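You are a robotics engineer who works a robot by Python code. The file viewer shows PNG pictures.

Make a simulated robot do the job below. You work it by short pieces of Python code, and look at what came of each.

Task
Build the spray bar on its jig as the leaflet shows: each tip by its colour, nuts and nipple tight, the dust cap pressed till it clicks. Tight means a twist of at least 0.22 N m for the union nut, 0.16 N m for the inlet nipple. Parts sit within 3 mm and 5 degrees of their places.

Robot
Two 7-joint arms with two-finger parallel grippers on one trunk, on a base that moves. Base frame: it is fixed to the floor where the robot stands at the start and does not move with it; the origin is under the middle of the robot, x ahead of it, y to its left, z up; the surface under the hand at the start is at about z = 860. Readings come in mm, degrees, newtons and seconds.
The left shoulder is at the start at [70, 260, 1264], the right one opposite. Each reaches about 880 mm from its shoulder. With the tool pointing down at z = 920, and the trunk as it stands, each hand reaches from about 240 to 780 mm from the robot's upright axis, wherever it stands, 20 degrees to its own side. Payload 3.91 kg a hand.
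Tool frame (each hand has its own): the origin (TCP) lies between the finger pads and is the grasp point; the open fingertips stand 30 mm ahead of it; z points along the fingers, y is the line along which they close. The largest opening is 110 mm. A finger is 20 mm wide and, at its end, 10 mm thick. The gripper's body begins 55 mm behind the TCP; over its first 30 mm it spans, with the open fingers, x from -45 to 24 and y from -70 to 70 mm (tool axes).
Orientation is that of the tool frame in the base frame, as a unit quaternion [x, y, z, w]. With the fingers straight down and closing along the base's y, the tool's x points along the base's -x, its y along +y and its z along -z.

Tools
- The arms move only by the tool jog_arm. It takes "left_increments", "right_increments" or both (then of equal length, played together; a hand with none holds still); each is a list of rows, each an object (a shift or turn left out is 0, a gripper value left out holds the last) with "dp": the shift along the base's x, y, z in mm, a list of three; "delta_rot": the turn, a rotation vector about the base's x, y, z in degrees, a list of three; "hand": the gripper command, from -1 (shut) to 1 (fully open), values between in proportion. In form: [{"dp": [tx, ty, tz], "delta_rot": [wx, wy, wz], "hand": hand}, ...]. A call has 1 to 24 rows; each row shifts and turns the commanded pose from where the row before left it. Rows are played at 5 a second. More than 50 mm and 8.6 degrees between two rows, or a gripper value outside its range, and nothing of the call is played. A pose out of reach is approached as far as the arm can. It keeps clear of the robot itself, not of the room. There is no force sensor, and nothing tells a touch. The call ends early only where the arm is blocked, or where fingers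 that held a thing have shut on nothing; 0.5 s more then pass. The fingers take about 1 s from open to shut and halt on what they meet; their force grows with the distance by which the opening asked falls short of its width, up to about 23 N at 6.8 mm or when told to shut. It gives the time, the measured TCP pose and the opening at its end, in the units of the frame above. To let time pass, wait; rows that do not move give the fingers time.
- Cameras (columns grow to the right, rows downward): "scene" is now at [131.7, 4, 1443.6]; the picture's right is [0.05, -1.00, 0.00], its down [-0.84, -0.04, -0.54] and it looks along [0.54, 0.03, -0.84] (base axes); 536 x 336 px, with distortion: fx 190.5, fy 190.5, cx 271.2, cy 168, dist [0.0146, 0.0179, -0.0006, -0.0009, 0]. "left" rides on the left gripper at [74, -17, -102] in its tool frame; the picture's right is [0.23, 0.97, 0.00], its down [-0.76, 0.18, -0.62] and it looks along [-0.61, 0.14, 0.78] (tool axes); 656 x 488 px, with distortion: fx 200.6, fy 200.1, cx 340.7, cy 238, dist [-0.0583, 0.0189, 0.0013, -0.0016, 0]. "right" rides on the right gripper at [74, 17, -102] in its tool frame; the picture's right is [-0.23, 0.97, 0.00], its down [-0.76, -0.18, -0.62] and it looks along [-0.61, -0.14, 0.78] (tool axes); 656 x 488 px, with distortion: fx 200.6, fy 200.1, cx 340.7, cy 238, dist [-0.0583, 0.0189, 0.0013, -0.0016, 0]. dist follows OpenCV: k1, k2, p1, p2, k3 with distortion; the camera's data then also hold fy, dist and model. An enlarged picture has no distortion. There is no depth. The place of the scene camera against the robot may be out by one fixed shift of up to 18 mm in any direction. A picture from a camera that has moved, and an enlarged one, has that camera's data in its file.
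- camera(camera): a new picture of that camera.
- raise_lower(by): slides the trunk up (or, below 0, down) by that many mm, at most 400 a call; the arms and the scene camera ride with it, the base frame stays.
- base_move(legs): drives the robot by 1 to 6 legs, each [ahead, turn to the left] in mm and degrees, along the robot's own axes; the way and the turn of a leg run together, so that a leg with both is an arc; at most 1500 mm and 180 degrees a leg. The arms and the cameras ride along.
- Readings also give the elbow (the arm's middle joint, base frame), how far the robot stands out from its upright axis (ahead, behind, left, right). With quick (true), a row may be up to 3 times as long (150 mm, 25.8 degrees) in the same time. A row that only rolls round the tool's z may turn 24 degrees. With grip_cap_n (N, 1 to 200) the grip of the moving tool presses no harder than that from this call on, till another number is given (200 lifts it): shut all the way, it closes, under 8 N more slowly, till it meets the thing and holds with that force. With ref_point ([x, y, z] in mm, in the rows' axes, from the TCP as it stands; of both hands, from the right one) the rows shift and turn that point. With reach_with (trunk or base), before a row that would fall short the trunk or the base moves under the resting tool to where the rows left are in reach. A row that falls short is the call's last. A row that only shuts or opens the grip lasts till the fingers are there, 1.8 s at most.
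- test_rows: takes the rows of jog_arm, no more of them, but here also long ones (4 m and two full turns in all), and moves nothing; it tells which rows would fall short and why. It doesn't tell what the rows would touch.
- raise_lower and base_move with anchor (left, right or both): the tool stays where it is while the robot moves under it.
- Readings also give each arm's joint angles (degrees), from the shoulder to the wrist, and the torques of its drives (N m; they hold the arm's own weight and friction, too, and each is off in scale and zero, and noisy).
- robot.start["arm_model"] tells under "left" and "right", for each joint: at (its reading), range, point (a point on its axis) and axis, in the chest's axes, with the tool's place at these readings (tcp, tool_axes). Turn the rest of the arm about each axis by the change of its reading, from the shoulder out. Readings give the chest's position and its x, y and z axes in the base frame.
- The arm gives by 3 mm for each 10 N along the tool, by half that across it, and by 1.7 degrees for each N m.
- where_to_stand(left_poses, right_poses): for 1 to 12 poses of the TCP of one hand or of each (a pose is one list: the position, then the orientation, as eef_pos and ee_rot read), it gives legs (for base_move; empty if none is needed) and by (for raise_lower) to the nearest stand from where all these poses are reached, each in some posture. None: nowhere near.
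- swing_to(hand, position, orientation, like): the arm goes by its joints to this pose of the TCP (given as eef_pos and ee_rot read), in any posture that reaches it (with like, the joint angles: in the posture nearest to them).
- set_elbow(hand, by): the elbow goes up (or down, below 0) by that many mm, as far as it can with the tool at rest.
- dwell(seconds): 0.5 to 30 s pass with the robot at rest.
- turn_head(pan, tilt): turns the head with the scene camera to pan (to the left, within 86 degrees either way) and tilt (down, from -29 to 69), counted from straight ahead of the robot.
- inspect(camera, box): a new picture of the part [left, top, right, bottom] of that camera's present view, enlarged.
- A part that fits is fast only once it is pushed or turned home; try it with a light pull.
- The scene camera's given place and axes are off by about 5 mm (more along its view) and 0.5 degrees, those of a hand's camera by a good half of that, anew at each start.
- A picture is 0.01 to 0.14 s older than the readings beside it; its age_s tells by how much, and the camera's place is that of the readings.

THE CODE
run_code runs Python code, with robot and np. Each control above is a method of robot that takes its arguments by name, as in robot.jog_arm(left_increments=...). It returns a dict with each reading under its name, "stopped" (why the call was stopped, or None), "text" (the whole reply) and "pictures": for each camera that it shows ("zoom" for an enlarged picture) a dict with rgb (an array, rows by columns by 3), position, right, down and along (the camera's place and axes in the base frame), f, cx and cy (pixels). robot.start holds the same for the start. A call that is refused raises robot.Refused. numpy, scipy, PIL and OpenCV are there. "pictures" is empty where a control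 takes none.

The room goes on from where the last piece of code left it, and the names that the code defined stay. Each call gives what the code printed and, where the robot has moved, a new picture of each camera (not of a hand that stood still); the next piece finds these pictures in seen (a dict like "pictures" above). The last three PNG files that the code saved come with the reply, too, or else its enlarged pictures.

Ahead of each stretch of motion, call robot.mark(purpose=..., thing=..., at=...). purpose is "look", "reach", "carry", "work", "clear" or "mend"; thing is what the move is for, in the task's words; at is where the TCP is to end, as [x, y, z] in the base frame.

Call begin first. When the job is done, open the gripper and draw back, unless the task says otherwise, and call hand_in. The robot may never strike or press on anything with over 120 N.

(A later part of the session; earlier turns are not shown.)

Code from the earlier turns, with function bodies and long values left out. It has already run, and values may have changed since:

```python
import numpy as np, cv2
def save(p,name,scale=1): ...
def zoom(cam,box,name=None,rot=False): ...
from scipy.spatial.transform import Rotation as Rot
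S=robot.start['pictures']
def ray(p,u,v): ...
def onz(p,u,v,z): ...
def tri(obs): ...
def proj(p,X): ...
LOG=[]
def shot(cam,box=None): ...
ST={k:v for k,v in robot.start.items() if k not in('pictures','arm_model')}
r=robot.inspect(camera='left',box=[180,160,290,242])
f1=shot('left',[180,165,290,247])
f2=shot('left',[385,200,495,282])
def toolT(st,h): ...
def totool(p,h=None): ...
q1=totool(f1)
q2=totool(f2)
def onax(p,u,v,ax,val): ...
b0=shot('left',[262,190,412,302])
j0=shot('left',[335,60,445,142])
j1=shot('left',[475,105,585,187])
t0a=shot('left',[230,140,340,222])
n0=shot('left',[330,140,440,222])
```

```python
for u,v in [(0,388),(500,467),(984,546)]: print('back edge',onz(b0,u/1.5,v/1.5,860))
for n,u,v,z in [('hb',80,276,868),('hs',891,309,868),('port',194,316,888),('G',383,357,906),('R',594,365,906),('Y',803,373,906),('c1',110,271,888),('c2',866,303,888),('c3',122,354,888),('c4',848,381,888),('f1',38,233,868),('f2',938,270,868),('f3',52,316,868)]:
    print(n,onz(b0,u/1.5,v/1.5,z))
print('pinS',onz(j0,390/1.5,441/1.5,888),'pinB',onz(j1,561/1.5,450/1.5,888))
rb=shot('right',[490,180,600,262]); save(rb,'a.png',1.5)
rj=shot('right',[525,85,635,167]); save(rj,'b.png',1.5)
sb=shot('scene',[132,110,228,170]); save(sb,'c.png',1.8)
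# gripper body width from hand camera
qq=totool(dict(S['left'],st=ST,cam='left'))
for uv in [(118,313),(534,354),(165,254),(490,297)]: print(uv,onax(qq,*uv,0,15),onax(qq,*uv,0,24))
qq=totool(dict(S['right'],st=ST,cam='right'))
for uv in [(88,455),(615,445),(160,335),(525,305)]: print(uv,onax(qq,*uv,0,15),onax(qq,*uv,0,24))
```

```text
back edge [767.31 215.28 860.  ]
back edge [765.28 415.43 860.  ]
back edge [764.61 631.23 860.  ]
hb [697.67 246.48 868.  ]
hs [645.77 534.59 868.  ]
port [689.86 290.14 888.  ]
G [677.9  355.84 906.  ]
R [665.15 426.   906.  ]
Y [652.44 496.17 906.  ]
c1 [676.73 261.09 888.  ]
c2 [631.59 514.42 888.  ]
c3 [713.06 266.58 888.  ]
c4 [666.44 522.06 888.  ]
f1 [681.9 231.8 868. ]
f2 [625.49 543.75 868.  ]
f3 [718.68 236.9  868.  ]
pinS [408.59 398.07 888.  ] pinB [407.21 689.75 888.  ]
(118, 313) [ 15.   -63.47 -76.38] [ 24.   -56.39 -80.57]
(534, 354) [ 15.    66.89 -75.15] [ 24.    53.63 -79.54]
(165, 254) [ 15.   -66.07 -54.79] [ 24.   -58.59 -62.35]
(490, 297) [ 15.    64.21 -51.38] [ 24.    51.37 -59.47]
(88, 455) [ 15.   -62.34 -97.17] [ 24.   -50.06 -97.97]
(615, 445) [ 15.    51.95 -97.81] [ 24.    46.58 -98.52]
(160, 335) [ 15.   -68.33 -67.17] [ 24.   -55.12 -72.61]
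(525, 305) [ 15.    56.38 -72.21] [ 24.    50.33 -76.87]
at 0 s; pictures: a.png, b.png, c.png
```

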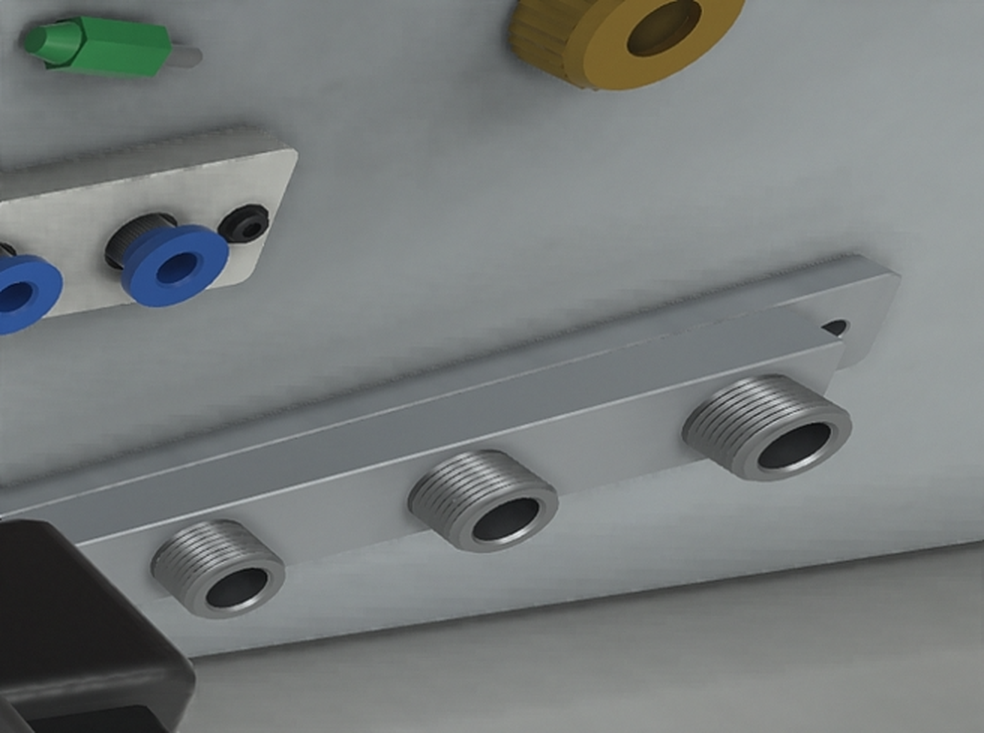

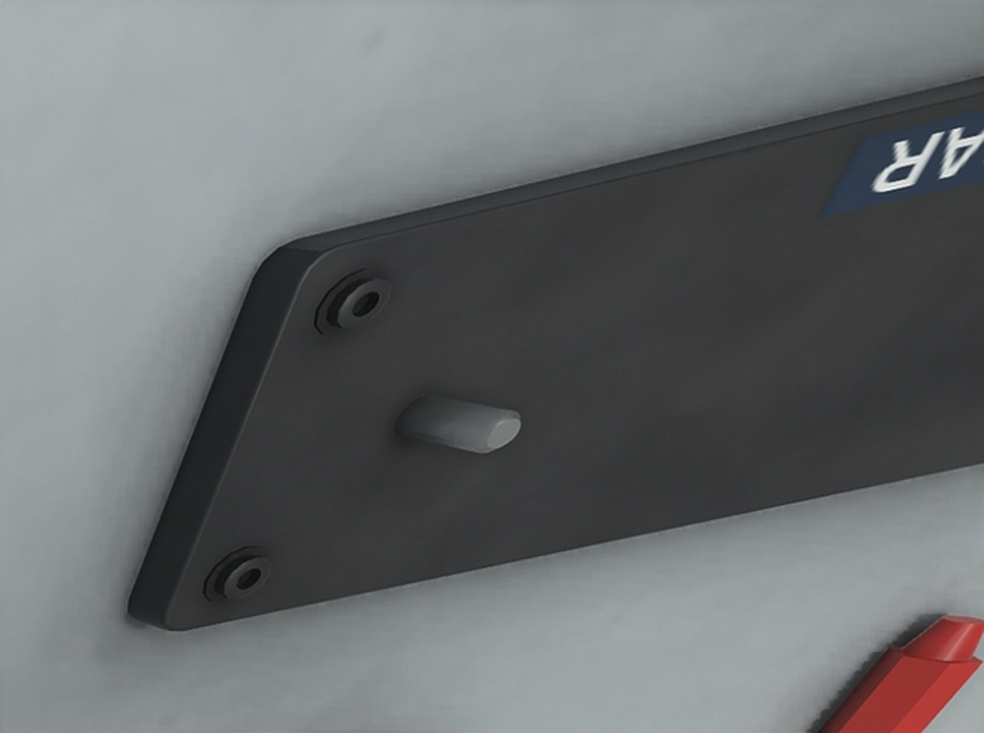

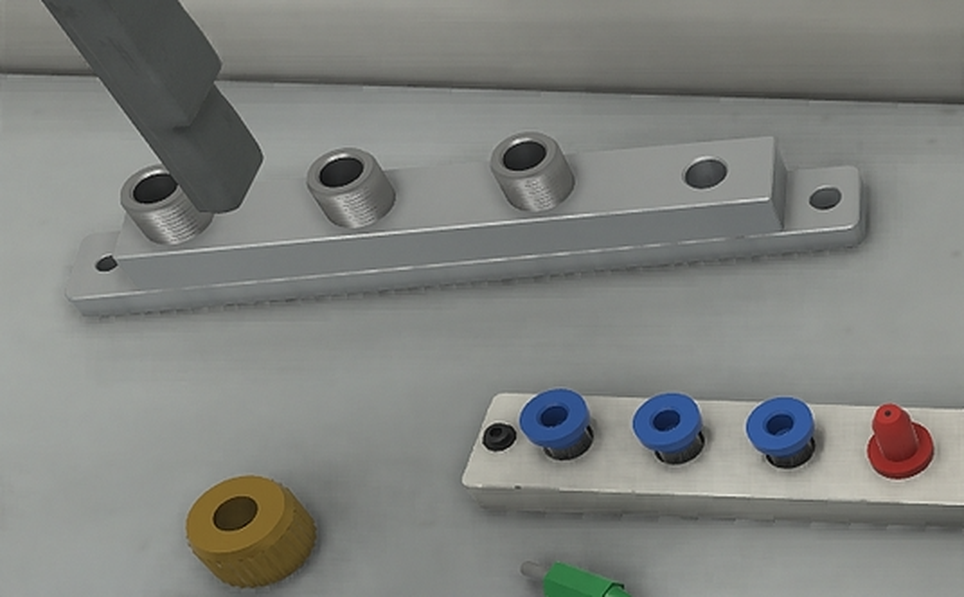

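```python
for n,a,b in [('Y',(803,373),(795,446)),('R',(594,365),(505,519)),('G',(383,357),(237,588)),('c2',(866,303),(845,341)),('f2',(938,270),(901,273))]:
    print(n,tri([(b0,a[0]/1.5,a[1]/1.5),(rb,b[0]/1.5,b[1]/1.5)]))
print('pinS',tri([(j0,390/1.5,441/1.5),(rj,503/1.5,432/1.5)]))
R0=Rot.from_quat([0,1,0,0])
def Rpsi(psi): return Rot.from_euler('z',psi-180,degrees=True)*R0
CMD={h:dict(p=np.array(ST[h+'_eef_pos'],float),psi=180.,op=110.) for h in('left','right')}
HIST=[]
def hv(op): return float(np.clip(op/55.-1,-1,1))
def plan(h,wps,v=40.,w=8.4,blend=40.,acc=14.,start=None,vend=None):
    """wps: list of (x,y,z,psi,opening); None holds. Corners rounded, eased ends."""
    c=start or CMD[h]
    P=[np.r_[c['p'],c['psi'],c['op']]]
    for wp in wps:
        q=P[-1].copy()
        for i,a in enumerate(wp):
            if a is not None: q[i]=a
        P.append(q)
    pts=[P[0]]
    for i in range(1,len(P)-1):
        a,b,cc=P[i-1],P[i],P[i+1]
        la=np.linalg.norm((b-a)[:3])+1e-9;lb=np.linalg.norm((cc-b)[:3])+1e-9
        s=b+(a-b)*min(blend/la,0.5);e=b+(cc-b)*min(blend/lb,0.5)
        for t in np.linspace(0,1,15): pts.append((1-t)**2*s+2*t*(1-t)*b+t*t*e)
    pts.append(P[-1]); pts=np.array(pts)
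    d=np.diff(pts,axis=0)
    ds=np.maximum(np.linalg.norm(d[:,:3],axis=1),np.abs(d[:,3])*v/w)+1e-9
    s=np.r_[0,np.cumsum(ds)];L=s[-1]
    n=1
    while True:
        k=np.arange(n); prof=np.minimum(v,np.minimum((k+.7)*acc,(n-k-.3)*acc))
        if prof.sum()>=L: break
        n+=1
    si=np.r_[0,np.cumsum(prof)]*L/prof.sum()
    Q=np.stack([np.interp(si,s,pts[:,j]) for j in range(5)],1)
    rows=[]
    for a,b in zip(Q[:-1],Q[1:]):
        r={'dp':[float(x) for x in (b-a)[:3]],'delta_rot':[0.,0.,float(b[3]-a[3])]}
        if abs(b[4]-a[4])>1e-6: r['hand']=hv(b[4])
        rows.append(r)
    return rows,dict(p=Q[-1,:3].copy(),psi=Q[-1,3],op=Q[-1,4])
def upd(r):
    global ST
    ST={k:v for k,v in r.items() if k not in('pictures','arm_model')}
    ST['cmd']={h:dict(p=CMD[h]['p'].copy(),psi=CMD[h]['psi'],op=CMD[h]['op']) for h in CMD}
    HIST.append(ST)
    if r.get('stopped'): print('STOPPED:',r['stopped']); print(r['text'])
def pose(h,st=None):
    t,R=toolT(st or ST,h)
    return t,np.degrees(np.arctan2(R[1,0],R[0,0])),np.degrees(R[:2,2])
def show(h):
    t,psi,tilt=pose(h)
    print(h,'t=%.1f'%ST['t'],'pos',t,'psi %.2f'%psi,'tilt',tilt,'open',ST[h+'_opening'],'| cmd',CMD[h]['p'],'%.2f'%CMD[h]['psi'],'\n   q',ST[h+'_joint angles'],'tq',ST[h+'_joint torques'],'elbow',ST[h+'_elbow'],'chest',ST['chest position'])
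def play(h,rows,**kw):
    for i in range(0,len(rows),24):
        ch=rows[i:i+24]
        r=robot.jog_arm(**{h+'_increments':ch},**kw)
        for x in ch:
            CMD[h]['p']=CMD[h]['p']+np.array(x.get('dp',[0,0,0]));CMD[h]['psi']+=x.get('delta_rot',[0,0,0])[2]
            if 'hand' in x: CMD[h]['op']=(x['hand']+1)*55
        upd(r)
        if r.get('stopped'): raise RuntimeError('stopped')
    return r
def go(h,wps,kw={},**k):
    rows,e=plan(h,wps,**k); r=play(h,rows,**kw); show(h); return r
def test(h,wps):
    c=CMD[h];a=np.r_[c['p'],c['psi']];rows=[]
    for wp in wps:
        b=np.array(wp[:4],float);d=b-a;n=int(abs(d[3])//120)+1
        for i in range(n): rows.append({'dp':list(map(float,d[:3]/n)),'delta_rot':[0,0,float(d[3]/n)]})
        a=b
    print(robot.test_rows(**{h+'_increments':rows})['text'])
test('left',[(671,391,1000,100),(671,391,897,100),(671,391,1000,100),(500,500,1000,0),(408,544,1000,-90),(408,544,905,-90)])
test('left',[(671,391,1000,-80),(671,391,897,-80),(671,391,1000,-80),(500,500,1000,0),(408,544,1000,90),(408,544,905,90)])
```

```text
Y (array([657.35, 499.55, 899.04]), [0.44, 0.44])
R (array([668.65, 427.71, 900.04]), [1.11, 1.11])
G (array([679.4 , 356.38, 901.83]), [1.62, 1.62])
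c2 (array([636.35, 518.21, 880.62]), [0.24, 0.24])
f2 (array([631.03, 547.98, 860.36]), [0.66, 0.66])
pinS (array([409.56, 397.88, 886.81]), [1.0, 1.0])
every row is in reach
every row is in reach
at 0 s; pictures: scene
```

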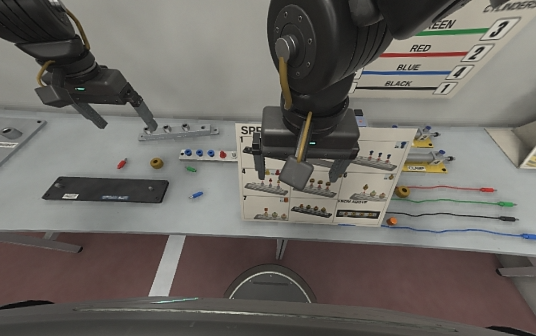

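```python
robot.mark(purpose='reach',thing='spray bar',at=[672,391,896])
r=go('left',[(660,389,1075,105,66),(671,391,1020,100.2,64)],blend=60)
p1=shot('left'); print(totool(p1)['position'],totool(p1)['along']*100,q1['along']*100)
```

```text
left t=3.1 pos [ 670.8  390.1 1021.7] psi 100.46 tilt [-0.07 -0.09] open 65.2 | cmd [ 671.  391. 1020.] 100.20 
   q [103.9, 22.0, -135.8, 47.9, -66.7, 36.2, 38.7] tq [25.55, -0.31, 3.15, -5.7, 0.14, -0.25, -0.11] elbow [422.8, 381.1, 1329.2] chest [-0.2, 0.2, 1263.9]
[  74.26  -16.42 -102.37] [-60.58  14.25  78.27] [-60.51  14.03  78.37]
at 3 s; pictures: scene, left
```

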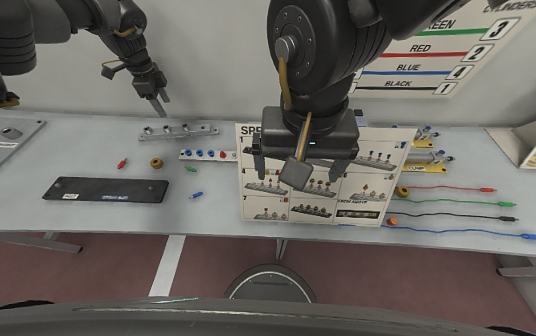

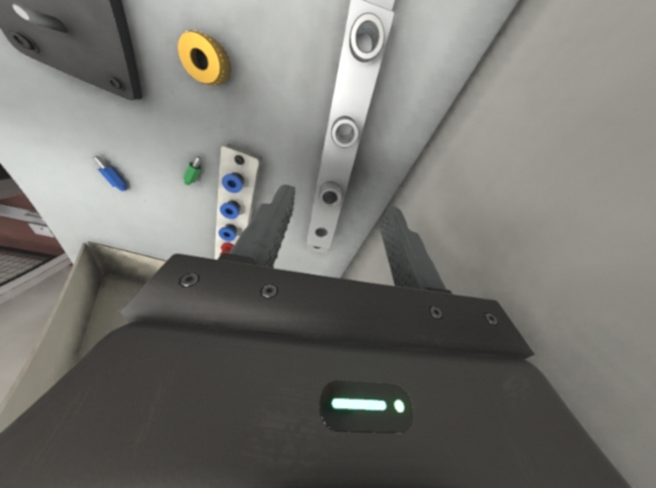

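```python
from scipy.ndimage import map_coordinates, gaussian_filter1d
from scipy.optimize import least_squares
def look(cam,X,size=110,full=None):
    full=full or shot(cam)
    u,v=proj(full,np.array(X,float))[0]
    H,W=full['rgb'].shape[:2]; w=size;h=int(round(size*H/W))
    l=int(np.clip(round(u-w/2),0,W-w));t=int(np.clip(round(v-h/2),0,H-h))
    return shot(cam,[l,t,l+w,t+h])
def rect(p,c,half=25,res=0.125):
    """top view at height c[2]: up = +x, left = +y"""
    n=int(2*half/res); g=(np.arange(n)-(n-1)/2)*res
    X=c[0]-g[:,None]+0*g[None,:];Y=c[1]-g[None,:]+0*g[:,None]
    uv=proj(p,np.stack([X.ravel(),Y.ravel(),np.full(n*n,c[2])],1)).reshape(n,n,2).astype(np.float32)
    return cv2.remap(np.ascontiguousarray(p['rgb']),uv[...,0],uv[...,1],cv2.INTER_CUBIC)
def circ(p,c,r,dr=1.5,sign=0,arc=None,chan=None,fixr=False,iters=3):
    """fit horizontal circle edge; sign +1: brighter outward; arc=(mid,halfwidth) deg"""
    c=np.array(c,float).copy(); im=p['rgb'].astype(float)
    if chan is not None: im=(im@np.array(chan,float))[...,None]
    th=np.radians(np.arange(0,360,3.) if arc is None else np.arange(arc[0]-arc[1],arc[0]+arc[1],2.))
    for it in range(iters):
        d=dr if it==0 else max(dr*0.5**it,0.5)
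        rs=np.arange(max(r-d-.4,0.1),r+d+.4,0.05)
        X=np.stack([c[0]+np.outer(np.cos(th),rs),c[1]+np.outer(np.sin(th),rs),np.full((len(th),len(rs)),c[2])],-1)
        uv=proj(p,X.reshape(-1,3))
        val=np.stack([map_coordinates(im[...,k],[uv[:,1],uv[:,0]],order=1,cval=np.nan) for k in range(im.shape[2])],-1).reshape(len(th),len(rs),-1)
        ok=~np.isnan(val).any((1,2)); val=np.nan_to_num(val)
        g=gaussian_filter1d(val,3,axis=1,order=1,mode='nearest')
        g=np.linalg.norm(g,axis=2) if sign==0 else sign*g.sum(2)
        k=g[:,6:-6].argmax(1)+6; w=g[np.arange(len(th)),k]; ok&=w>0.25*np.median(w[ok])
        P=X[np.arange(len(th)),k,:2][ok]
        f=lambda x:np.linalg.norm(P-x[:2],axis=1)-(r if fixr else x[2])
        best=None;rng=np.random.default_rng(0)
        for _ in range(150):
            q=P[rng.choice(len(P),3,replace=False)]
            try: s=np.linalg.solve(np.c_[2*q,np.ones(3)],(q**2).sum(1))
            except: continue
            x=np.r_[s[:2],np.sqrt(s[2]+s[0]**2+s[1]**2)]
            if abs(x[2]-r)>d: continue
            sc=np.minimum(np.abs(f(x)),.2).sum()
            if best is None or sc<best[0]: best=(sc,x)
        x=least_squares(f,best[1] if best else np.r_[c[:2],r],loss='cauchy',f_scale=0.08).x
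        res=f(x); c[:2]=x[:2]
        if not fixr: r=x[2]
    return dict(c=c,r=r,P=P,inl=float((np.abs(res)<0.2).sum()/len(th)),uv=proj(p,c)[0],p=p)
def tile(items,name,cols=4,half=22,px=330):
    T=[]
    for lab,p,c,fits in items:
        res=2*half/px; a=rect(p,c,half,res).copy(); n=a.shape[0]
        f=lambda x,y:(int(round(((c[1]-y)/res+(n-1)/2)*8)),int(round(((c[0]-x)/res+(n-1)/2)*8)))
        for k in range(-int(half//5)*5,int(half)+1,5):
            cv2.line(a,f(c[0]+k,c[1]+half),f(c[0]+k,c[1]+half-(2 if k==0 else 1)),(255,255,0),1,cv2.LINE_AA,3)
            cv2.line(a,f(c[0]-half,c[1]+k),f(c[0]-half+(2 if k==0 else 1),c[1]+k),(255,255,0),1,cv2.LINE_AA,3)
        cv2.circle(a,f(c[0],c[1]),8,(255,255,0),-1,cv2.LINE_AA,3)
        for F in fits:
            for t in np.radians(np.arange(0,360,10)): cv2.circle(a,f(F['c'][0]+F['r']*np.cos(t),F['c'][1]+F['r']*np.sin(t)),6,(255,0,255),-1,cv2.LINE_AA,3)
            cv2.circle(a,f(*F['c'][:2]),10,(255,0,255),-1,cv2.LINE_AA,3)
        cv2.putText(a,lab,(12,16),0,0.5,(255,255,0),1,cv2.LINE_AA)
        T.append(cv2.resize(a,(px,px)))
    cols=min(cols,len(T))
    while len(T)%cols: T.append(np.zeros_like(T[0]))
    save(np.vstack([np.hstack(T[i:i+cols]) for i in range(0,len(T),cols)]),name)
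G0=dict(Y=(654,497,904),R=(666.5,426.5,904),G=(679,356,904),port=(692,290,886),hb=(697.7,246.5,868),nut1=(516,425,882),s1=(558,317,892),s2=(558,275,892),pinS=(408.6,398,888))
V0=dict(Y=b0,R=b0,G=b0,port=b0,hb=b0,nut1=n0,s1=t0a,s2=t0a,pinS=j0)
V1={k:look('left',v,full=p1) for k,v in G0.items()}
tile([(k,V0[k],G0[k],[]) for k in G0],'a.png',3); tile([(k,V1[k],G0[k],[]) for k in G0],'b.png',3)
f3=shot('left',[250,165,420,291]); save(f3,'c.png',1.5)
```

```text
at 3 s; pictures: a.png, b.png, c.png
```

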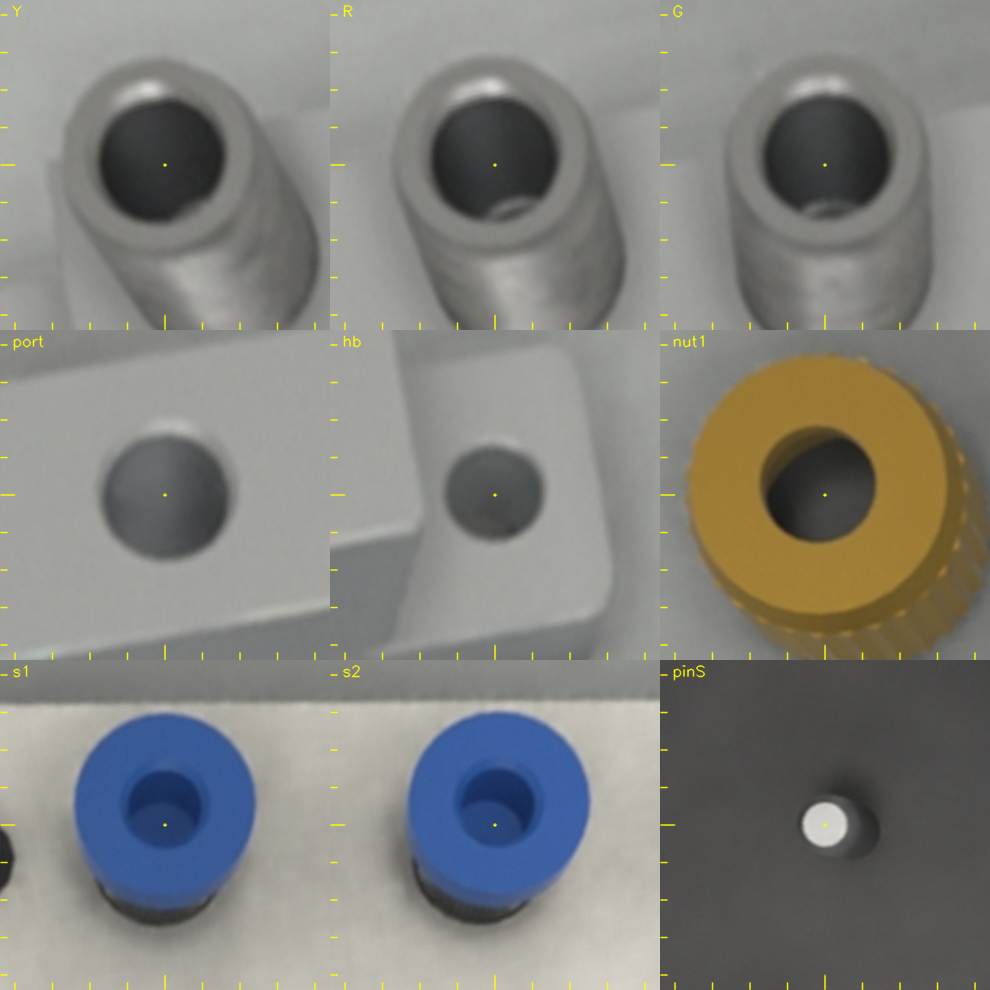

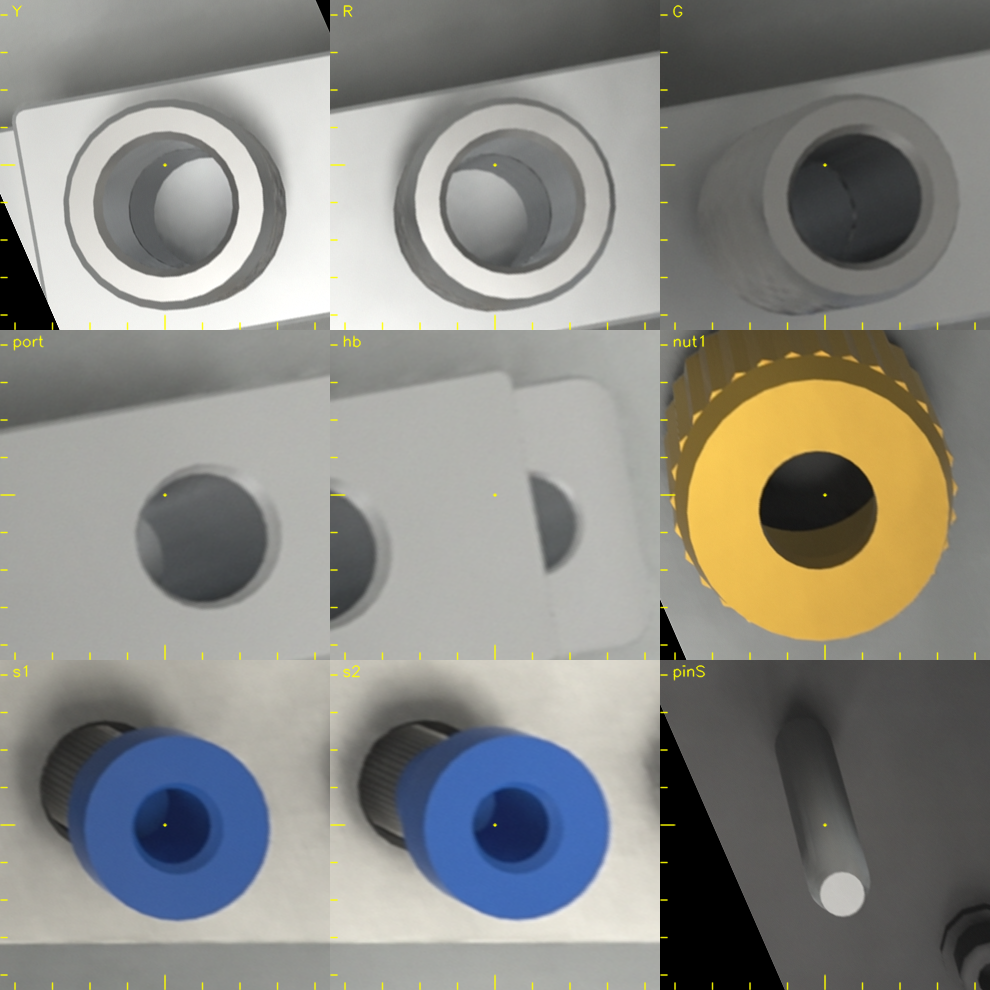

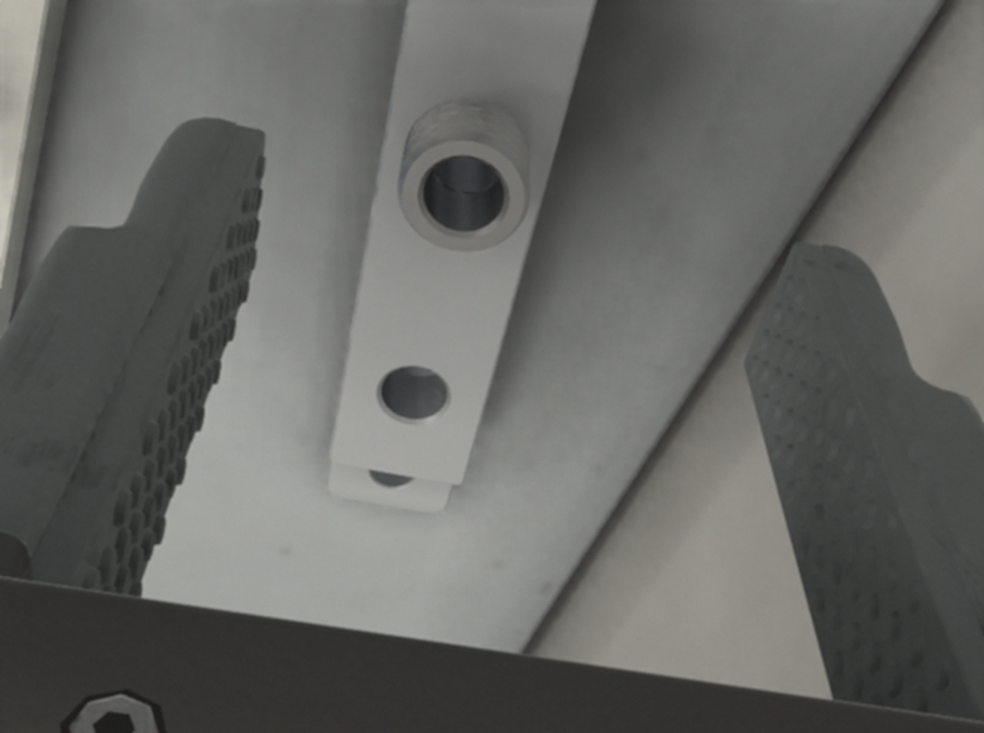

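```python
def off(c,u,v,half=22,px=330):
    s=2*half/px; return np.array([c[0]-((v%px)-(px-1)/2)*s,c[1]-((u%px)-(px-1)/2)*s,c[2]])
OBS=[]
def add(name,F,dz=0,sig=0.7): OBS.append(dict(name=name,p=F['p'],uv=np.array(F['uv']),dz=dz,sig=sig,r=F.get('r'),c=F.get('c')))
spec0=dict(Y=(162,161,8.4,1,-1),R=(495,159,8.4,1,-1),G=(827,157,8.4,1,-1),port=(166,497,8.4,1,-1),nut1=(818,484,7.7,1,0),s1=(165,803,12,1,0),s2=(499,802,12,1,0),pinS=(825,824,3,-1,0))
spec1=dict(Y=(166,204,9.6,1,0),R=(513,201,9.6,1,0),G=(855,199,8.7,1,-1),port=(203,538,8.6,1,-1),nut1=(818,510,7.8,1,0),s1=(177,828,12.2,1,0),s2=(517,827,12.2,1,0),pinS=(842,894,3,-1,0))
for V,spec,nm in[(V0,spec0,'a.png'),(V1,spec1,'b.png')]:
    it=[]
    for k,(u,v,r_,sg,dz) in spec.items():
        c=off(G0[k],u,v); arc=None
        if k[0]=='s':
            d=c-np.array(V[k]['position']); arc=(np.degrees(np.arctan2(d[1],d[0])),90)
        F=circ(V[k],c,r_,0.8,sg,arc=arc); add(k,F,dz); it.append((k,V[k],G0[k],[F])); print(k,F['c'],'%.2f %.2f'%(F['r'],F['inl']))
    tile(it,nm,4,px=250)
q3=totool(f3)
for u,v in [(265,130),(794,241),(744,365)]: print(onax(q3,u/1.5,v/1.5,2,30))
print(totool(p1)['right']*100,totool(p1)['down']*100,q1['right']*100,q1['down']*100)
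print(totool(dict(S['right'],st=f1['st'],cam='right'))['position'],totool(shot('right'))['position'],ST['right_eef_pos'],LOG[-1]['position'])
```

```text
Y [654.64 497.49 904.  ] 8.33 0.78
R [667.24 426.67 904.  ] 8.46 0.89
G [680.03 355.79 904.  ] 8.44 0.76
port [691.63 289.91 886.  ] 8.44 0.86
nut1 [517.39 425.94 882.  ] 7.73 0.91
s1 [560.8  316.98 892.  ] 12.07 1.00
s2 [561.05 274.43 892.  ] 12.06 1.00
pinS [408.65 397.99 888.  ] 2.95 1.00
Y [648.76 496.84 904.  ] 9.71 1.00
R [661.65 424.16 904.  ] 9.72 1.00
G [674.42 352.1  904.  ] 8.92 0.67
port [686.24 285.11 886.  ] 8.69 0.90
nut1 [513.95 425.91 882.  ] 7.87 1.00
s1 [557.51 315.32 892.  ] 12.26 1.00
s2 [557.61 272.   892.  ] 12.27 1.00
pinS [399.36 395.69 888.  ] 2.95 1.00
[  9.8  -33.89  30.  ]
[ 9.99 35.2  30.  ]
[-10.41  35.67  30.  ]
[22.7  97.39 -0.15] [-76.24  17.67 -62.24] [22.67 97.4   0.06] [-76.31  17.8  -62.12]
[  73.3   17.2 -102.4] [  73.3   17.2 -102.4] [313.9, -43.0, 1189.2] [ 240.6  -25.8 1291.6]
at 3 s; pictures: a.png, b.png
```

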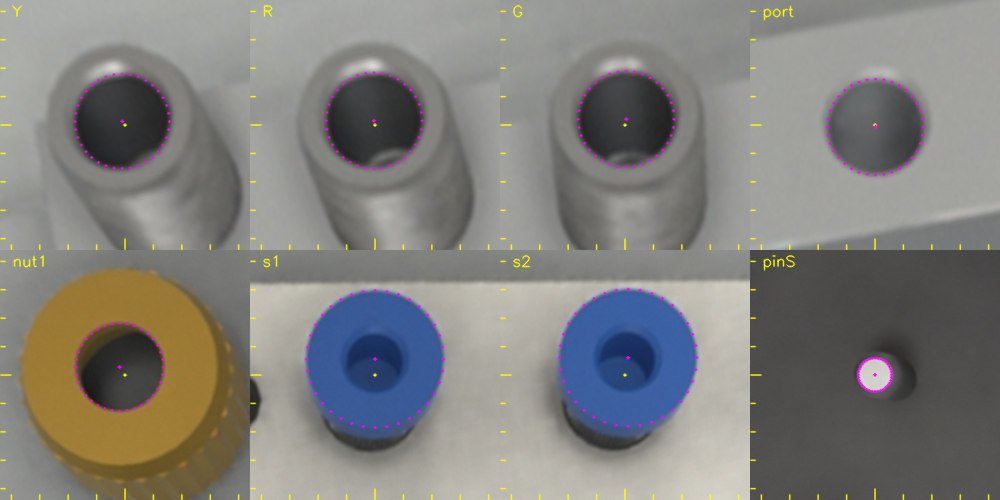

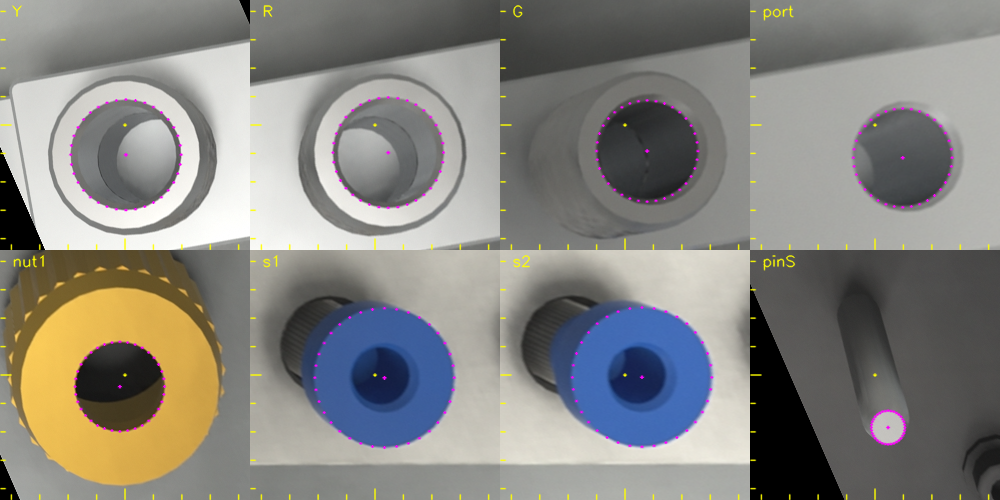

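```python
def mount(h):
    s=1 if h=='left' else -1; az=np.radians(13.05);ti=np.radians(38.48)
    pos=np.array([74.,-17.1*s,-102.])
    right=np.array([s*np.sin(az),np.cos(az),0]); along=np.array([-np.sin(ti)*np.cos(az),s*np.sin(ti)*np.sin(az),np.cos(ti)])
    return pos,np.stack([right,np.cross(along,right),along],1)
M0={h:mount(h) for h in('left','right')}
CAL={h:np.zeros(6) for h in M0}; DV={}
def vkey(p): 
    p=p.get('raw',p); return (p['cam'],)+tuple(np.round(p['position'],1))+tuple(np.round(p['right'],4))
def handpose(p):
    p=p.get('raw',p); pos,Rm=M0[p['cam']]
    C=Rot.from_matrix(np.stack([p['right'],p['down'],p['along']],1)).as_matrix()
    R=C@Rm.T; return np.array(p['position'])-R@pos,R
def rv(x): return Rot.from_rotvec(np.radians(x)).as_matrix()
def cor(p,cal=None,dv=None,tool=False):
    p=p.get('raw',p); h=p['cam']; cal=CAL[h] if cal is None else cal
    dv=DV.get(vkey(p),np.zeros(6)) if dv is None else dv
    t,R=handpose(p); t=t+dv[:3];R=rv(dv[3:])@R
    if tool: t=np.zeros(3);R=np.eye(3)
    pos,Rm=M0[h]; C=R@rv(cal[3:])@Rm
    q=dict(p); q.update(raw=p,position=t+R@(pos+cal[:3]),right=C[:,0],down=C[:,1],along=C[:,2]); return q
FING={'left':[(f1,735/1.5,149/1.5,1,-1,0),(f1,740/1.5,366/1.5,-1,-1,0),(f2,273/1.5,115/1.5,1,1,0),(f2,179/1.5,291/1.5,-1,1,0),(f3,265/1.5,130/1.5,1,-1,1),(f3,794/1.5,241/1.5,1,1,1),(f3,744/1.5,365/1.5,-1,1,1)],'right':[]}
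PTS={k:np.array(v,float) for k,v in G0.items()}
SAMEZ=[('Y','R'),('R','G'),('s1','s2')]
def BA(h='left',sp=0.3,sr=0.06,verbose=True):
    O=[o for o in OBS if o['p']['cam']==h]
    names=sorted({o['name'] for o in O}); views=list(dict.fromkeys(vkey(o['p']) for o in O))
    for o in O:
        if o['name'] not in PTS: PTS[o['name']]=np.array(o['c'],float)
    nf=1+max([f[5] for f in FING[h]],default=-1)
    x0=np.r_[CAL[h],np.concatenate([DV.get(v,np.zeros(6)) for v in views]),np.concatenate([PTS[n] for n in names]),10,30,np.full(nf,40.)]
    iv={v:6+6*i for i,v in enumerate(views)}; ip={n:6+6*len(views)+3*i for i,n in enumerate(names)}; i_f=6+6*len(views)+3*len(names)
    rep={vkey(o['p']):o['p'] for o in O}; ok=[vkey(o['p']) for o in O]
    def f(x):
        res=[]; cams={v:cor(rep[v],x[:6],x[iv[v]:iv[v]+6]) for v in views}
        for o,v in zip(O,ok):
            c=cams[v];X=x[ip[o['name']]:ip[o['name']]+3]+[0,0,o['dz']]-c['position'];p=o['p'];z=X@c['along']
            res+=[(X@c['right']/z*p['f']+p['cx']-o['uv'][0])/o['sig'],(X@c['down']/z*p['f']+p['cy']-o['uv'][1])/o['sig']]
        for p,u,v,sx,sy,k in FING[h]:
            res+=list((proj(cor(p,x[:6],tool=True),[sx*x[i_f],sy*x[i_f+2+k],x[i_f+1]])[0]-[u,v])/2.)
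        res+=[(x[i_f]-10)/.3,(x[i_f+1]-30)/1.]
        res+=list(x[:3]/2.5)+list(x[3:6]/.3)
        for v in views: res+=list(x[iv[v]:iv[v]+3]/sp)+list(x[iv[v]+3:iv[v]+6]/sr)
        for a,b in SAMEZ:
            if a in ip and b in ip: res.append((x[ip[a]+2]-x[ip[b]+2])/.1)
        for n in names: res.append((x[ip[n]+2]-x0[ip[n]+2])/50)
        return np.array(res)
    s=least_squares(f,x0,loss='soft_l1',f_scale=2.); x=s.x; sd=np.sqrt(np.diag(np.linalg.pinv(s.jac.T@s.jac)))
    CAL[h]=x[:6].copy()
    for v in views: DV[v]=x[iv[v]:iv[v]+6].copy()
    for n in names: PTS[n]=x[ip[n]:ip[n]+3].copy()
    print('cal',x[:6],'sd',sd[:6],'cost %.1f'%s.cost,'fing',x[i_f:])
    if verbose:
        for v in views: print('  view',np.array(v[1:4]),DV[v])
        rr=s.fun[:2*len(O)].reshape(-1,2)
        for n in names: print('  ',n,PTS[n],sd[ip[n]:ip[n]+3],np.array([np.hypot(*rr[i]) for i,o in enumerate(O) if o['name']==n]))
for o in OBS:
    if o['dz']!=0: o['dz']=-0.5;o['sig']=1.0
    else: o['sig']=0.4
BA()
for p in (f1,p1):
    t,R=handpose(p); print(t,np.degrees(np.arctan2(R[1,0],R[0,0])),np.degrees(R[:2,2]),pose('left',p['st']))
```

```text
cal [-0.71  0.06  2.17 -0.25 -0.11  0.15] sd [1.01 0.64 1.69 0.15 0.16 0.12] cost 5.2 fing [ 9.9  29.7  56.81 33.92]
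  view [ 392.5  335.5 1238. ] [ 0.14 -0.01  0.33 -0.02 -0.04  0.01]
  view [ 641.3  460.3 1124. ] [-0.14  0.01 -0.33  0.03 -0.02 -0.01]
   G [673.66 356.21 912.61] [0.45 0.69 1.7 ] [0.63 0.26]
   R [661.61 425.06 912.61] [0.47 0.77 1.7 ] [0.31 0.04]
   Y [649.55 494.13 912.62] [0.58 1.01 1.71] [0.52 0.04]
   nut1 [518.   426.19 884.52] [0.73 0.69 1.4 ] [0.06 0.02]
   pinS [410.12 398.08 893.97] [1.01 0.62 1.34] [0.35 0.13]
   port [684.92 291.91 894.91] [0.5  0.72 1.76] [0.03 0.01]
   s1 [560.31 318.27 894.97] [0.52 0.45 1.48] [0.52 0.33]
   s2 [560.33 276.17 895.01] [0.5  0.44 1.48] [1.01 0.91]
[ 466.57  352.57 1136.05] -179.94881708732714 [ 0.05 -0.05] (array([ 465.4,  353.6, 1134.9]), np.float64(180.0), array([0.11, 0.  ]))
[ 671.66  390.56 1022.09] 100.53279717147528 [ 0.01 -0.06] (array([ 670.8,  390.1, 1021.7]), np.float64(100.462238614063), array([-0.07, -0.09]))
at 3 s; pictures: none, as the robot has not moved
```

```python
def onplane(p,u,v,P0,n):
    o,d=ray(p,u,v); return o+d*((P0-o)@n)/(d@n)
a=PTS['port']-PTS['Y'];a[2]=0;a/=np.linalg.norm(a);nn=np.array([-a[1],a[0],0]);O_=PTS['G']*[1,1,0]
print(a,nn,np.degrees(np.arctan2(a[1],a[0])))
B=lambda X:np.array([(X-O_)@a,(X-O_)@nn,X[2]])
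cb=cor(b0)
for n,u,v in [('hb',80,276),('hs',891,309),('port',194,316)]: print(n,B(onplane(cb,u/1.5,v/1.5,O_,nn)))
for n,u,v in [('c1',110,271),('c2',866,303),('c3',122,354),('c4',848,381)]: print(n,B(onz(cb,u/1.5,v/1.5,894.7)))
for n,u,v in [('f1',38,233),('f2',938,270),('flangeL',122,238),('flangeR',860,268),('botL',50,216),('botR',925,250),('botM',500,233)]: print(n,B(onplane(cb,u/1.5,v/1.5,O_-18*nn,nn)))
def big(p,c,half,res): return rect(p,np.array(c,float),half,res)
A=big(cor(n0),(520,470,863),60,.25);Bb=big(cor(look('left',(520,470,863),160,p1)),(520,470,863),60,.25)
def st(a):
    a=a.astype(float).mean(2); a=cv2.GaussianBlur(a,(0,0),2)-cv2.GaussianBlur(a,(0,0),20); return np.clip(128+a*20,0,255).astype(np.uint8)
save(np.hstack([st(A),st(Bb)]),'a.png')
js=look('left',(425,385,875),130,p1)
tile([('j0',cor(j0),(425,385,875),[]),('j1',cor(js),(425,385,875),[])],'b.png',2,half=45,px=500)
ts=look('left',(560,335,880),110,p1)
tile([('t0',cor(t0a),(560,335,880),[]),('t1',cor(ts),(560,335,880),[])],'c.png',2,half=35,px=500)
```

```text
[ 0.17 -0.99  0.  ] [0.99 0.17 0.  ] -80.07803028420064
hb [108.55  -0.   874.84]
hs [-178.05   -0.    874.87]
port [ 65.3   -0.   894.38]
c1 [ 90.87 -17.97 894.7 ]
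c2 [-160.8   -17.48  894.7 ]
c3 [ 91.83  18.02 894.7 ]
c4 [-162.25   17.55  894.7 ]
f1 [119.81 -18.   875.16]
f2 [-190.36  -18.    874.83]
flangeL [ 91.3  -18.   876.03]
flangeR [-162.71  -18.    875.58]
botL [118.61 -18.   864.86]
botR [-188.75  -18.    863.06]
botM [-37.41 -18.   863.65]
at 3 s; pictures: a.png, b.png, c.png
```

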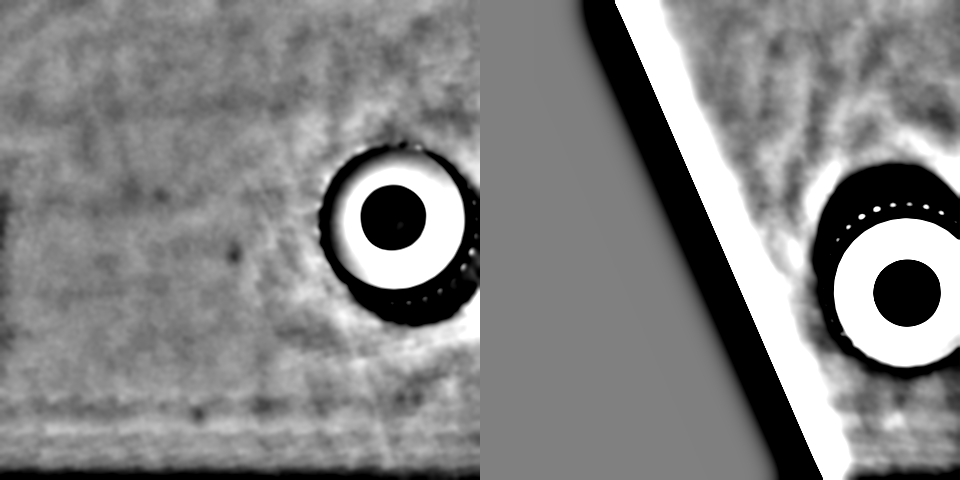

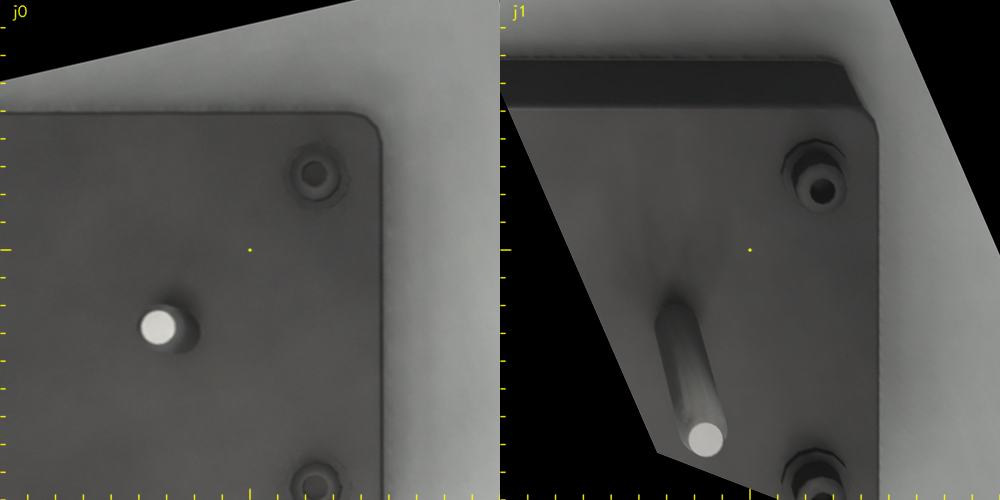

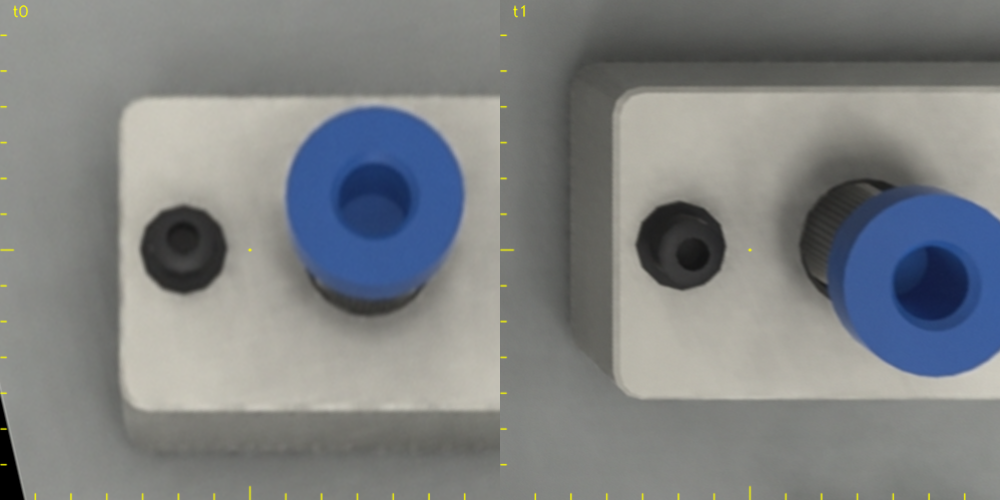

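```python
print('pinB',onz(cor(j1),561/1.5,450/1.5,894))
def here(h='left'):
    p=shot(h); t,R=handpose(p); dv=DV.get(vkey(p),np.zeros(6))
    print('cam-hand',t,'psi %.2f'%np.degrees(np.arctan2(R[1,0],R[0,0])),'tilt',np.degrees(R[:2,2]),'minus cmd',t-CMD[h]['p'],'reading-cmd',pose(h)[0]-CMD[h]['p'])
    return p
r=go('left',[(667.1,391.1,960,99.6,None),(667.1,391.1,899.5,99.6,None)],v=30,acc=10)
p2=here()
V2={k:look('left',PTS[k],full=p2) for k in('R','G')}
tile([(k,cor(V2[k]),PTS[k],[]) for k in V2],'a.png')
```

```text
pinB [409.45 684.65 894.  ]
left t=5.0 pos [669.  388.8 901.1] psi 99.41 tilt [-0.16 -0.01] open 65.2 | cmd [667.1 391.1 899.5] 99.60 
   q [88.5, 20.6, -127.1, 37.2, -63.9, 28.2, 33.1] tq [26.3, 1.9, 3.23, -4.77, 0.18, -0.35, -0.06] elbow [431.8, 369.1, 1237.0] chest [0.8, -0.2, 1263.1]
cam-hand [667.15 388.55 901.66] psi 99.52 tilt [-0.14 -0.11] minus cmd [ 0.05 -2.55  2.16] reading-cmd [ 1.9 -2.3  1.6]
at 5 s; pictures: scene, left, a.png
```

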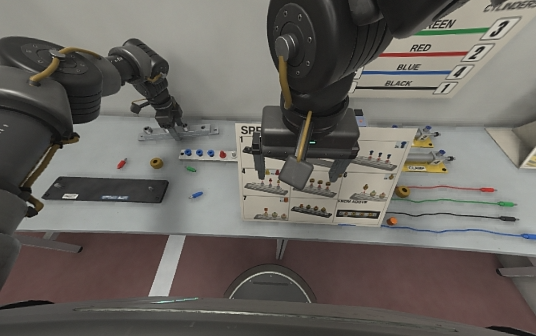

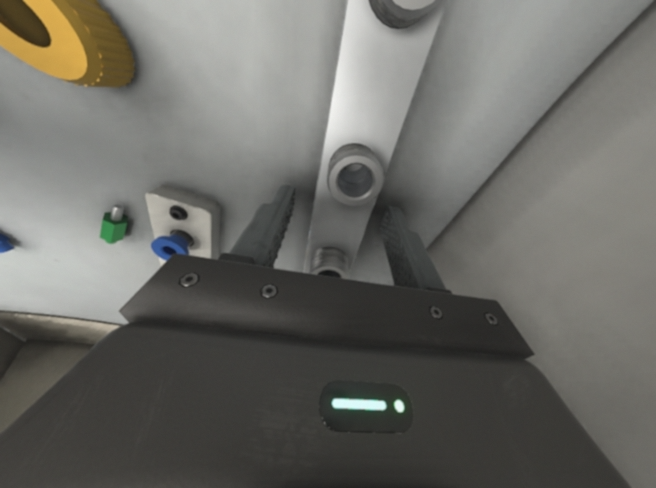

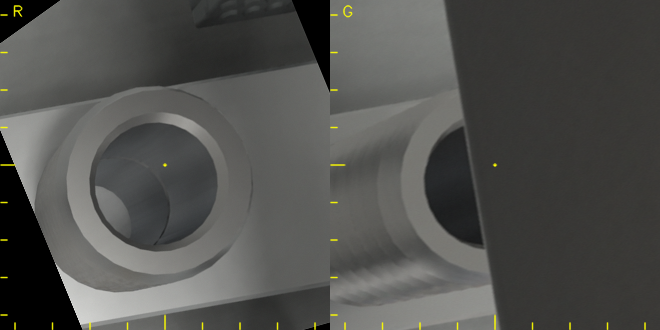

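```python
def campose(p):
    p=p.get('raw',p); pos,Rm=M0[p['cam']]
    C=Rot.from_matrix(np.stack([p['right'],p['down'],p['along']],1)).as_matrix()
    R=C@Rm.T; return np.array(p['position'])-R@pos,R
def handpose(p):
    p=p.get('raw',p)
    if 'hp' not in p:
        t1,R1=campose(p);t2,R2=toolT(p['st'],p['cam'])
        p['hp']=((t1+t2)/2,Rot.from_matrix(np.stack([R1,R2])).mean().as_matrix())
    return p['hp']
def truepose(p):
    t,R=handpose(p);dv=DV.get(vkey(p),np.zeros(6)); return t+dv[:3],rv(dv[3:])@R
def here(h='left'):
    p=shot(h); t,R=handpose(p)
    print('hand',t,'psi %.2f'%np.degrees(np.arctan2(R[1,0],R[0,0])),'tilt',np.degrees(R[:2,2]),'cam-cmd',campose(p)[0]-CMD[h]['p'],'reading-cmd',pose(h)[0]-CMD[h]['p'])
    return p
def tp(p):
    t,R=truepose(p); print('true',t,'psi %.2f'%np.degrees(np.arctan2(R[1,0],R[0,0])),'tilt',np.degrees(R[:2,2]),'true-cmd',t-CMD[p['cam']]['p']); return t,R
def away(p,c):
    d=np.array(c)-np.array(p['position']); return np.degrees(np.arctan2(d[1],d[0]))
PTS['tsc']=np.array([560.3,344.2,881.]);PTS['jsc1']=np.array([438.5,373.2,878.5])
V2['tsc']=look('left',PTS['tsc'],full=p2);V2['s1']=look('left',PTS['s1'],full=p2);V2['nut1']=shot('left',[0,0,130,97]);V2['Y']=shot('left',[330,0,470,104])
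tile([(k,cor(V2[k]),PTS[k],[]) for k in V2]+[('tsc0',cor(t0a),PTS['tsc'],[]),('tsc1',cor(ts),PTS['tsc'],[]),('j',cor(js),PTS['jsc1'],[])],'a.png',3)
```

```text
at 5 s; pictures: a.png
```

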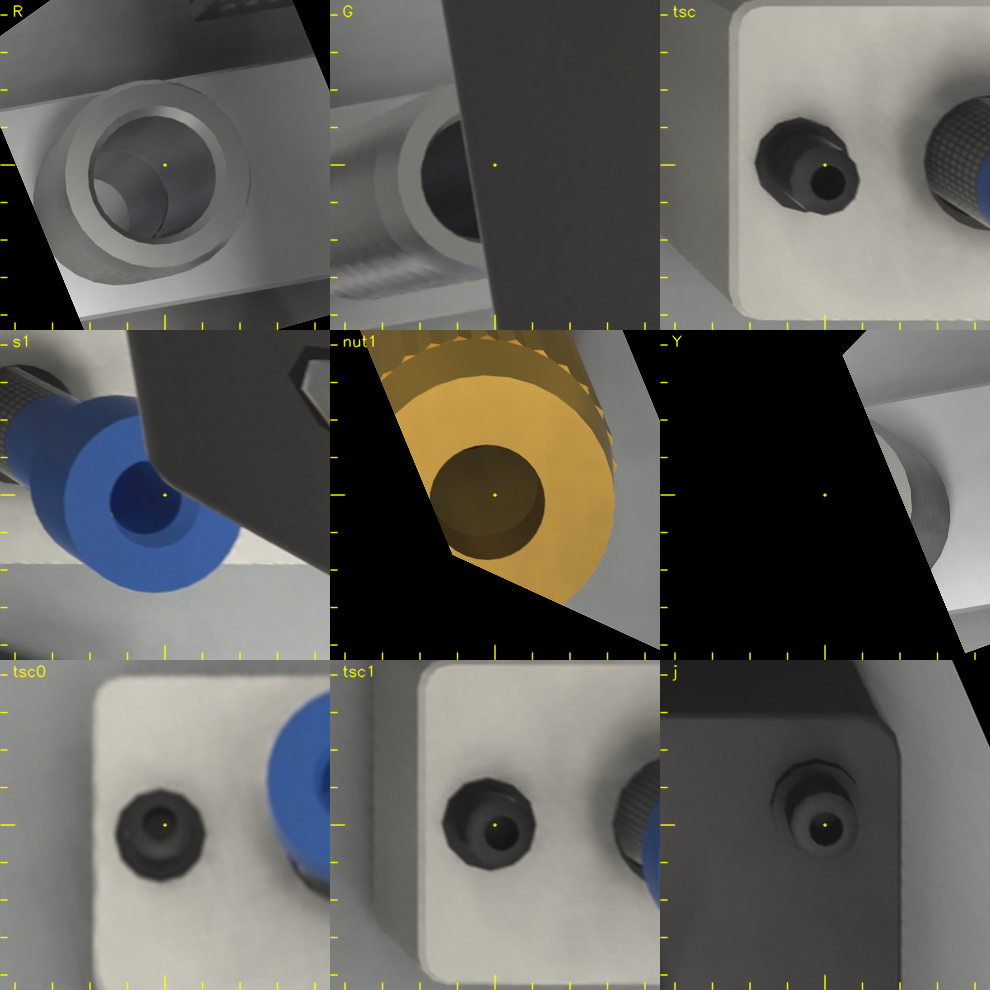

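```python
def meas(name,p,uv,r_,sg,arc=None,dr=0.8,sig=0.4,c=None,chan=None,store=True,dz=0):
    q=cor(p); c0=np.array(PTS[name] if c is None else c,float)
    c1=off(c0,*uv) if uv is not None else c0
    if arc=='away': arc=(away(q,c1),90)
    F=circ(q,c1,r_,dr,sg,arc=arc,chan=chan); F['p']=p.get('raw',p)
    if store: add(name,F,dz,sig)
    print(name,F['c'],'d',F['c'][:2]-c0[:2],'r %.2f inl %.2f'%(F['r'],F['inl'])); IT.append((name,q,c0,[F])); return F
IT=[]
meas('R',V2['R'],(158,174),9.4,0,dr=.5)
meas('G',V2['G'],(491,174),9.4,1,arc=(100,65),sig=1.5)
meas('tsc',V2['tsc'],(828,182),2.3,1)
meas('s1',V2['s1'],(155,502),12,0,arc=(140,100))
meas('nut1',V2['nut1'],(487,502),7.7,1,sig=.8)
meas('tsc',t0a,(158,823),2.2,1,sig=.7,dr=.5)
meas('tsc',ts,(501,832),2.3,1)
meas('jsc1',js,(826,828),2.3,1)
meas('jsc1',j0,None,2.3,0,c=onz(cor(j0),201/1.5,570/1.5,878.5),sig=1.,dr=.5)
tile(IT,'a.png',3)
BA(sp=.6,sr=.07); tp(p2)
```

```text
R [660.25 426.05 912.61] d [-1.36  0.99] r 9.25 inl 0.83
G [672.31 356.92 912.61] d [-1.34  0.72] r 9.13 inl 0.91
tsc [557.91 343.79 881.  ] d [-2.39 -0.41] r 2.30 inl 1.00
s1 [559.25 319.72 894.97] d [-1.07  1.45] r 11.98 inl 0.92
nut1 [517.02 427.21 884.52] d [-0.98  1.03] r 7.68 inl 0.74
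tsc [560.46 344.89 881.  ] d [0.16 0.69] r 2.29 inl 1.00
tsc [559.19 343.33 881.  ] d [-1.11 -0.87] r 2.29 inl 1.00
jsc1 [437.96 373.05 878.5 ] d [-0.54 -0.15] r 2.25 inl 1.00
jsc1 [437.75 373.66 878.5 ] d [-0.09  0.13] r 2.29 inl 1.00
cal [-0.95  0.12  1.74 -0.21  0.06  0.14] sd [0.92 0.6  1.62 0.14 0.14 0.13] cost 5.9 fing [ 9.9  29.74 56.92 33.99]
  view [ 392.5  335.5 1238. ] [ 0.3   0.09  0.77  0.   -0.04  0.01]
  view [ 641.3  460.3 1124. ] [-0.57  0.33 -0.67  0.04 -0.01 -0.01]
  view [ 638.3  458.9 1003.6] [ 0.22 -0.43 -0.06 -0.01  0.01  0.  ]
   G [672.49 356.77 912.7 ] [0.58 0.75 1.61] [0.58 0.91 0.8 ]
   R [660.52 425.57 912.69] [0.61 0.76 1.61] [0.33 0.2  0.12]
   Y [648.52 494.58 912.69] [0.7  0.88 1.61] [0.29 0.02]
   jsc1 [437.21 373.75 878.45] [0.91 0.64 1.44] [0.01 0.07]
   nut1 [516.91 426.78 884.67] [0.75 0.68 1.45] [0.07 0.1  0.13]
   pinS [409.1  398.73 894.29] [0.98 0.67 1.41] [0.09 0.03]
   port [683.73 292.58 894.53] [0.62 0.83 1.72] [0.17 0.08]
   s1 [559.23 318.92 894.76] [0.62 0.58 1.48] [0.17 0.23 0.31]
   s2 [559.25 276.85 894.8 ] [0.62 0.61 1.48] [0.63 0.63]
   tsc [559.22 344.99 882.78] [0.63 0.61 1.48] [0.17 0.41 0.41]
true [668.3  388.24 901.32] psi 99.46 tilt [-0.16 -0.07] true-cmd [ 1.2  -2.86  1.82]
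at 5 s; pictures: a.png
```

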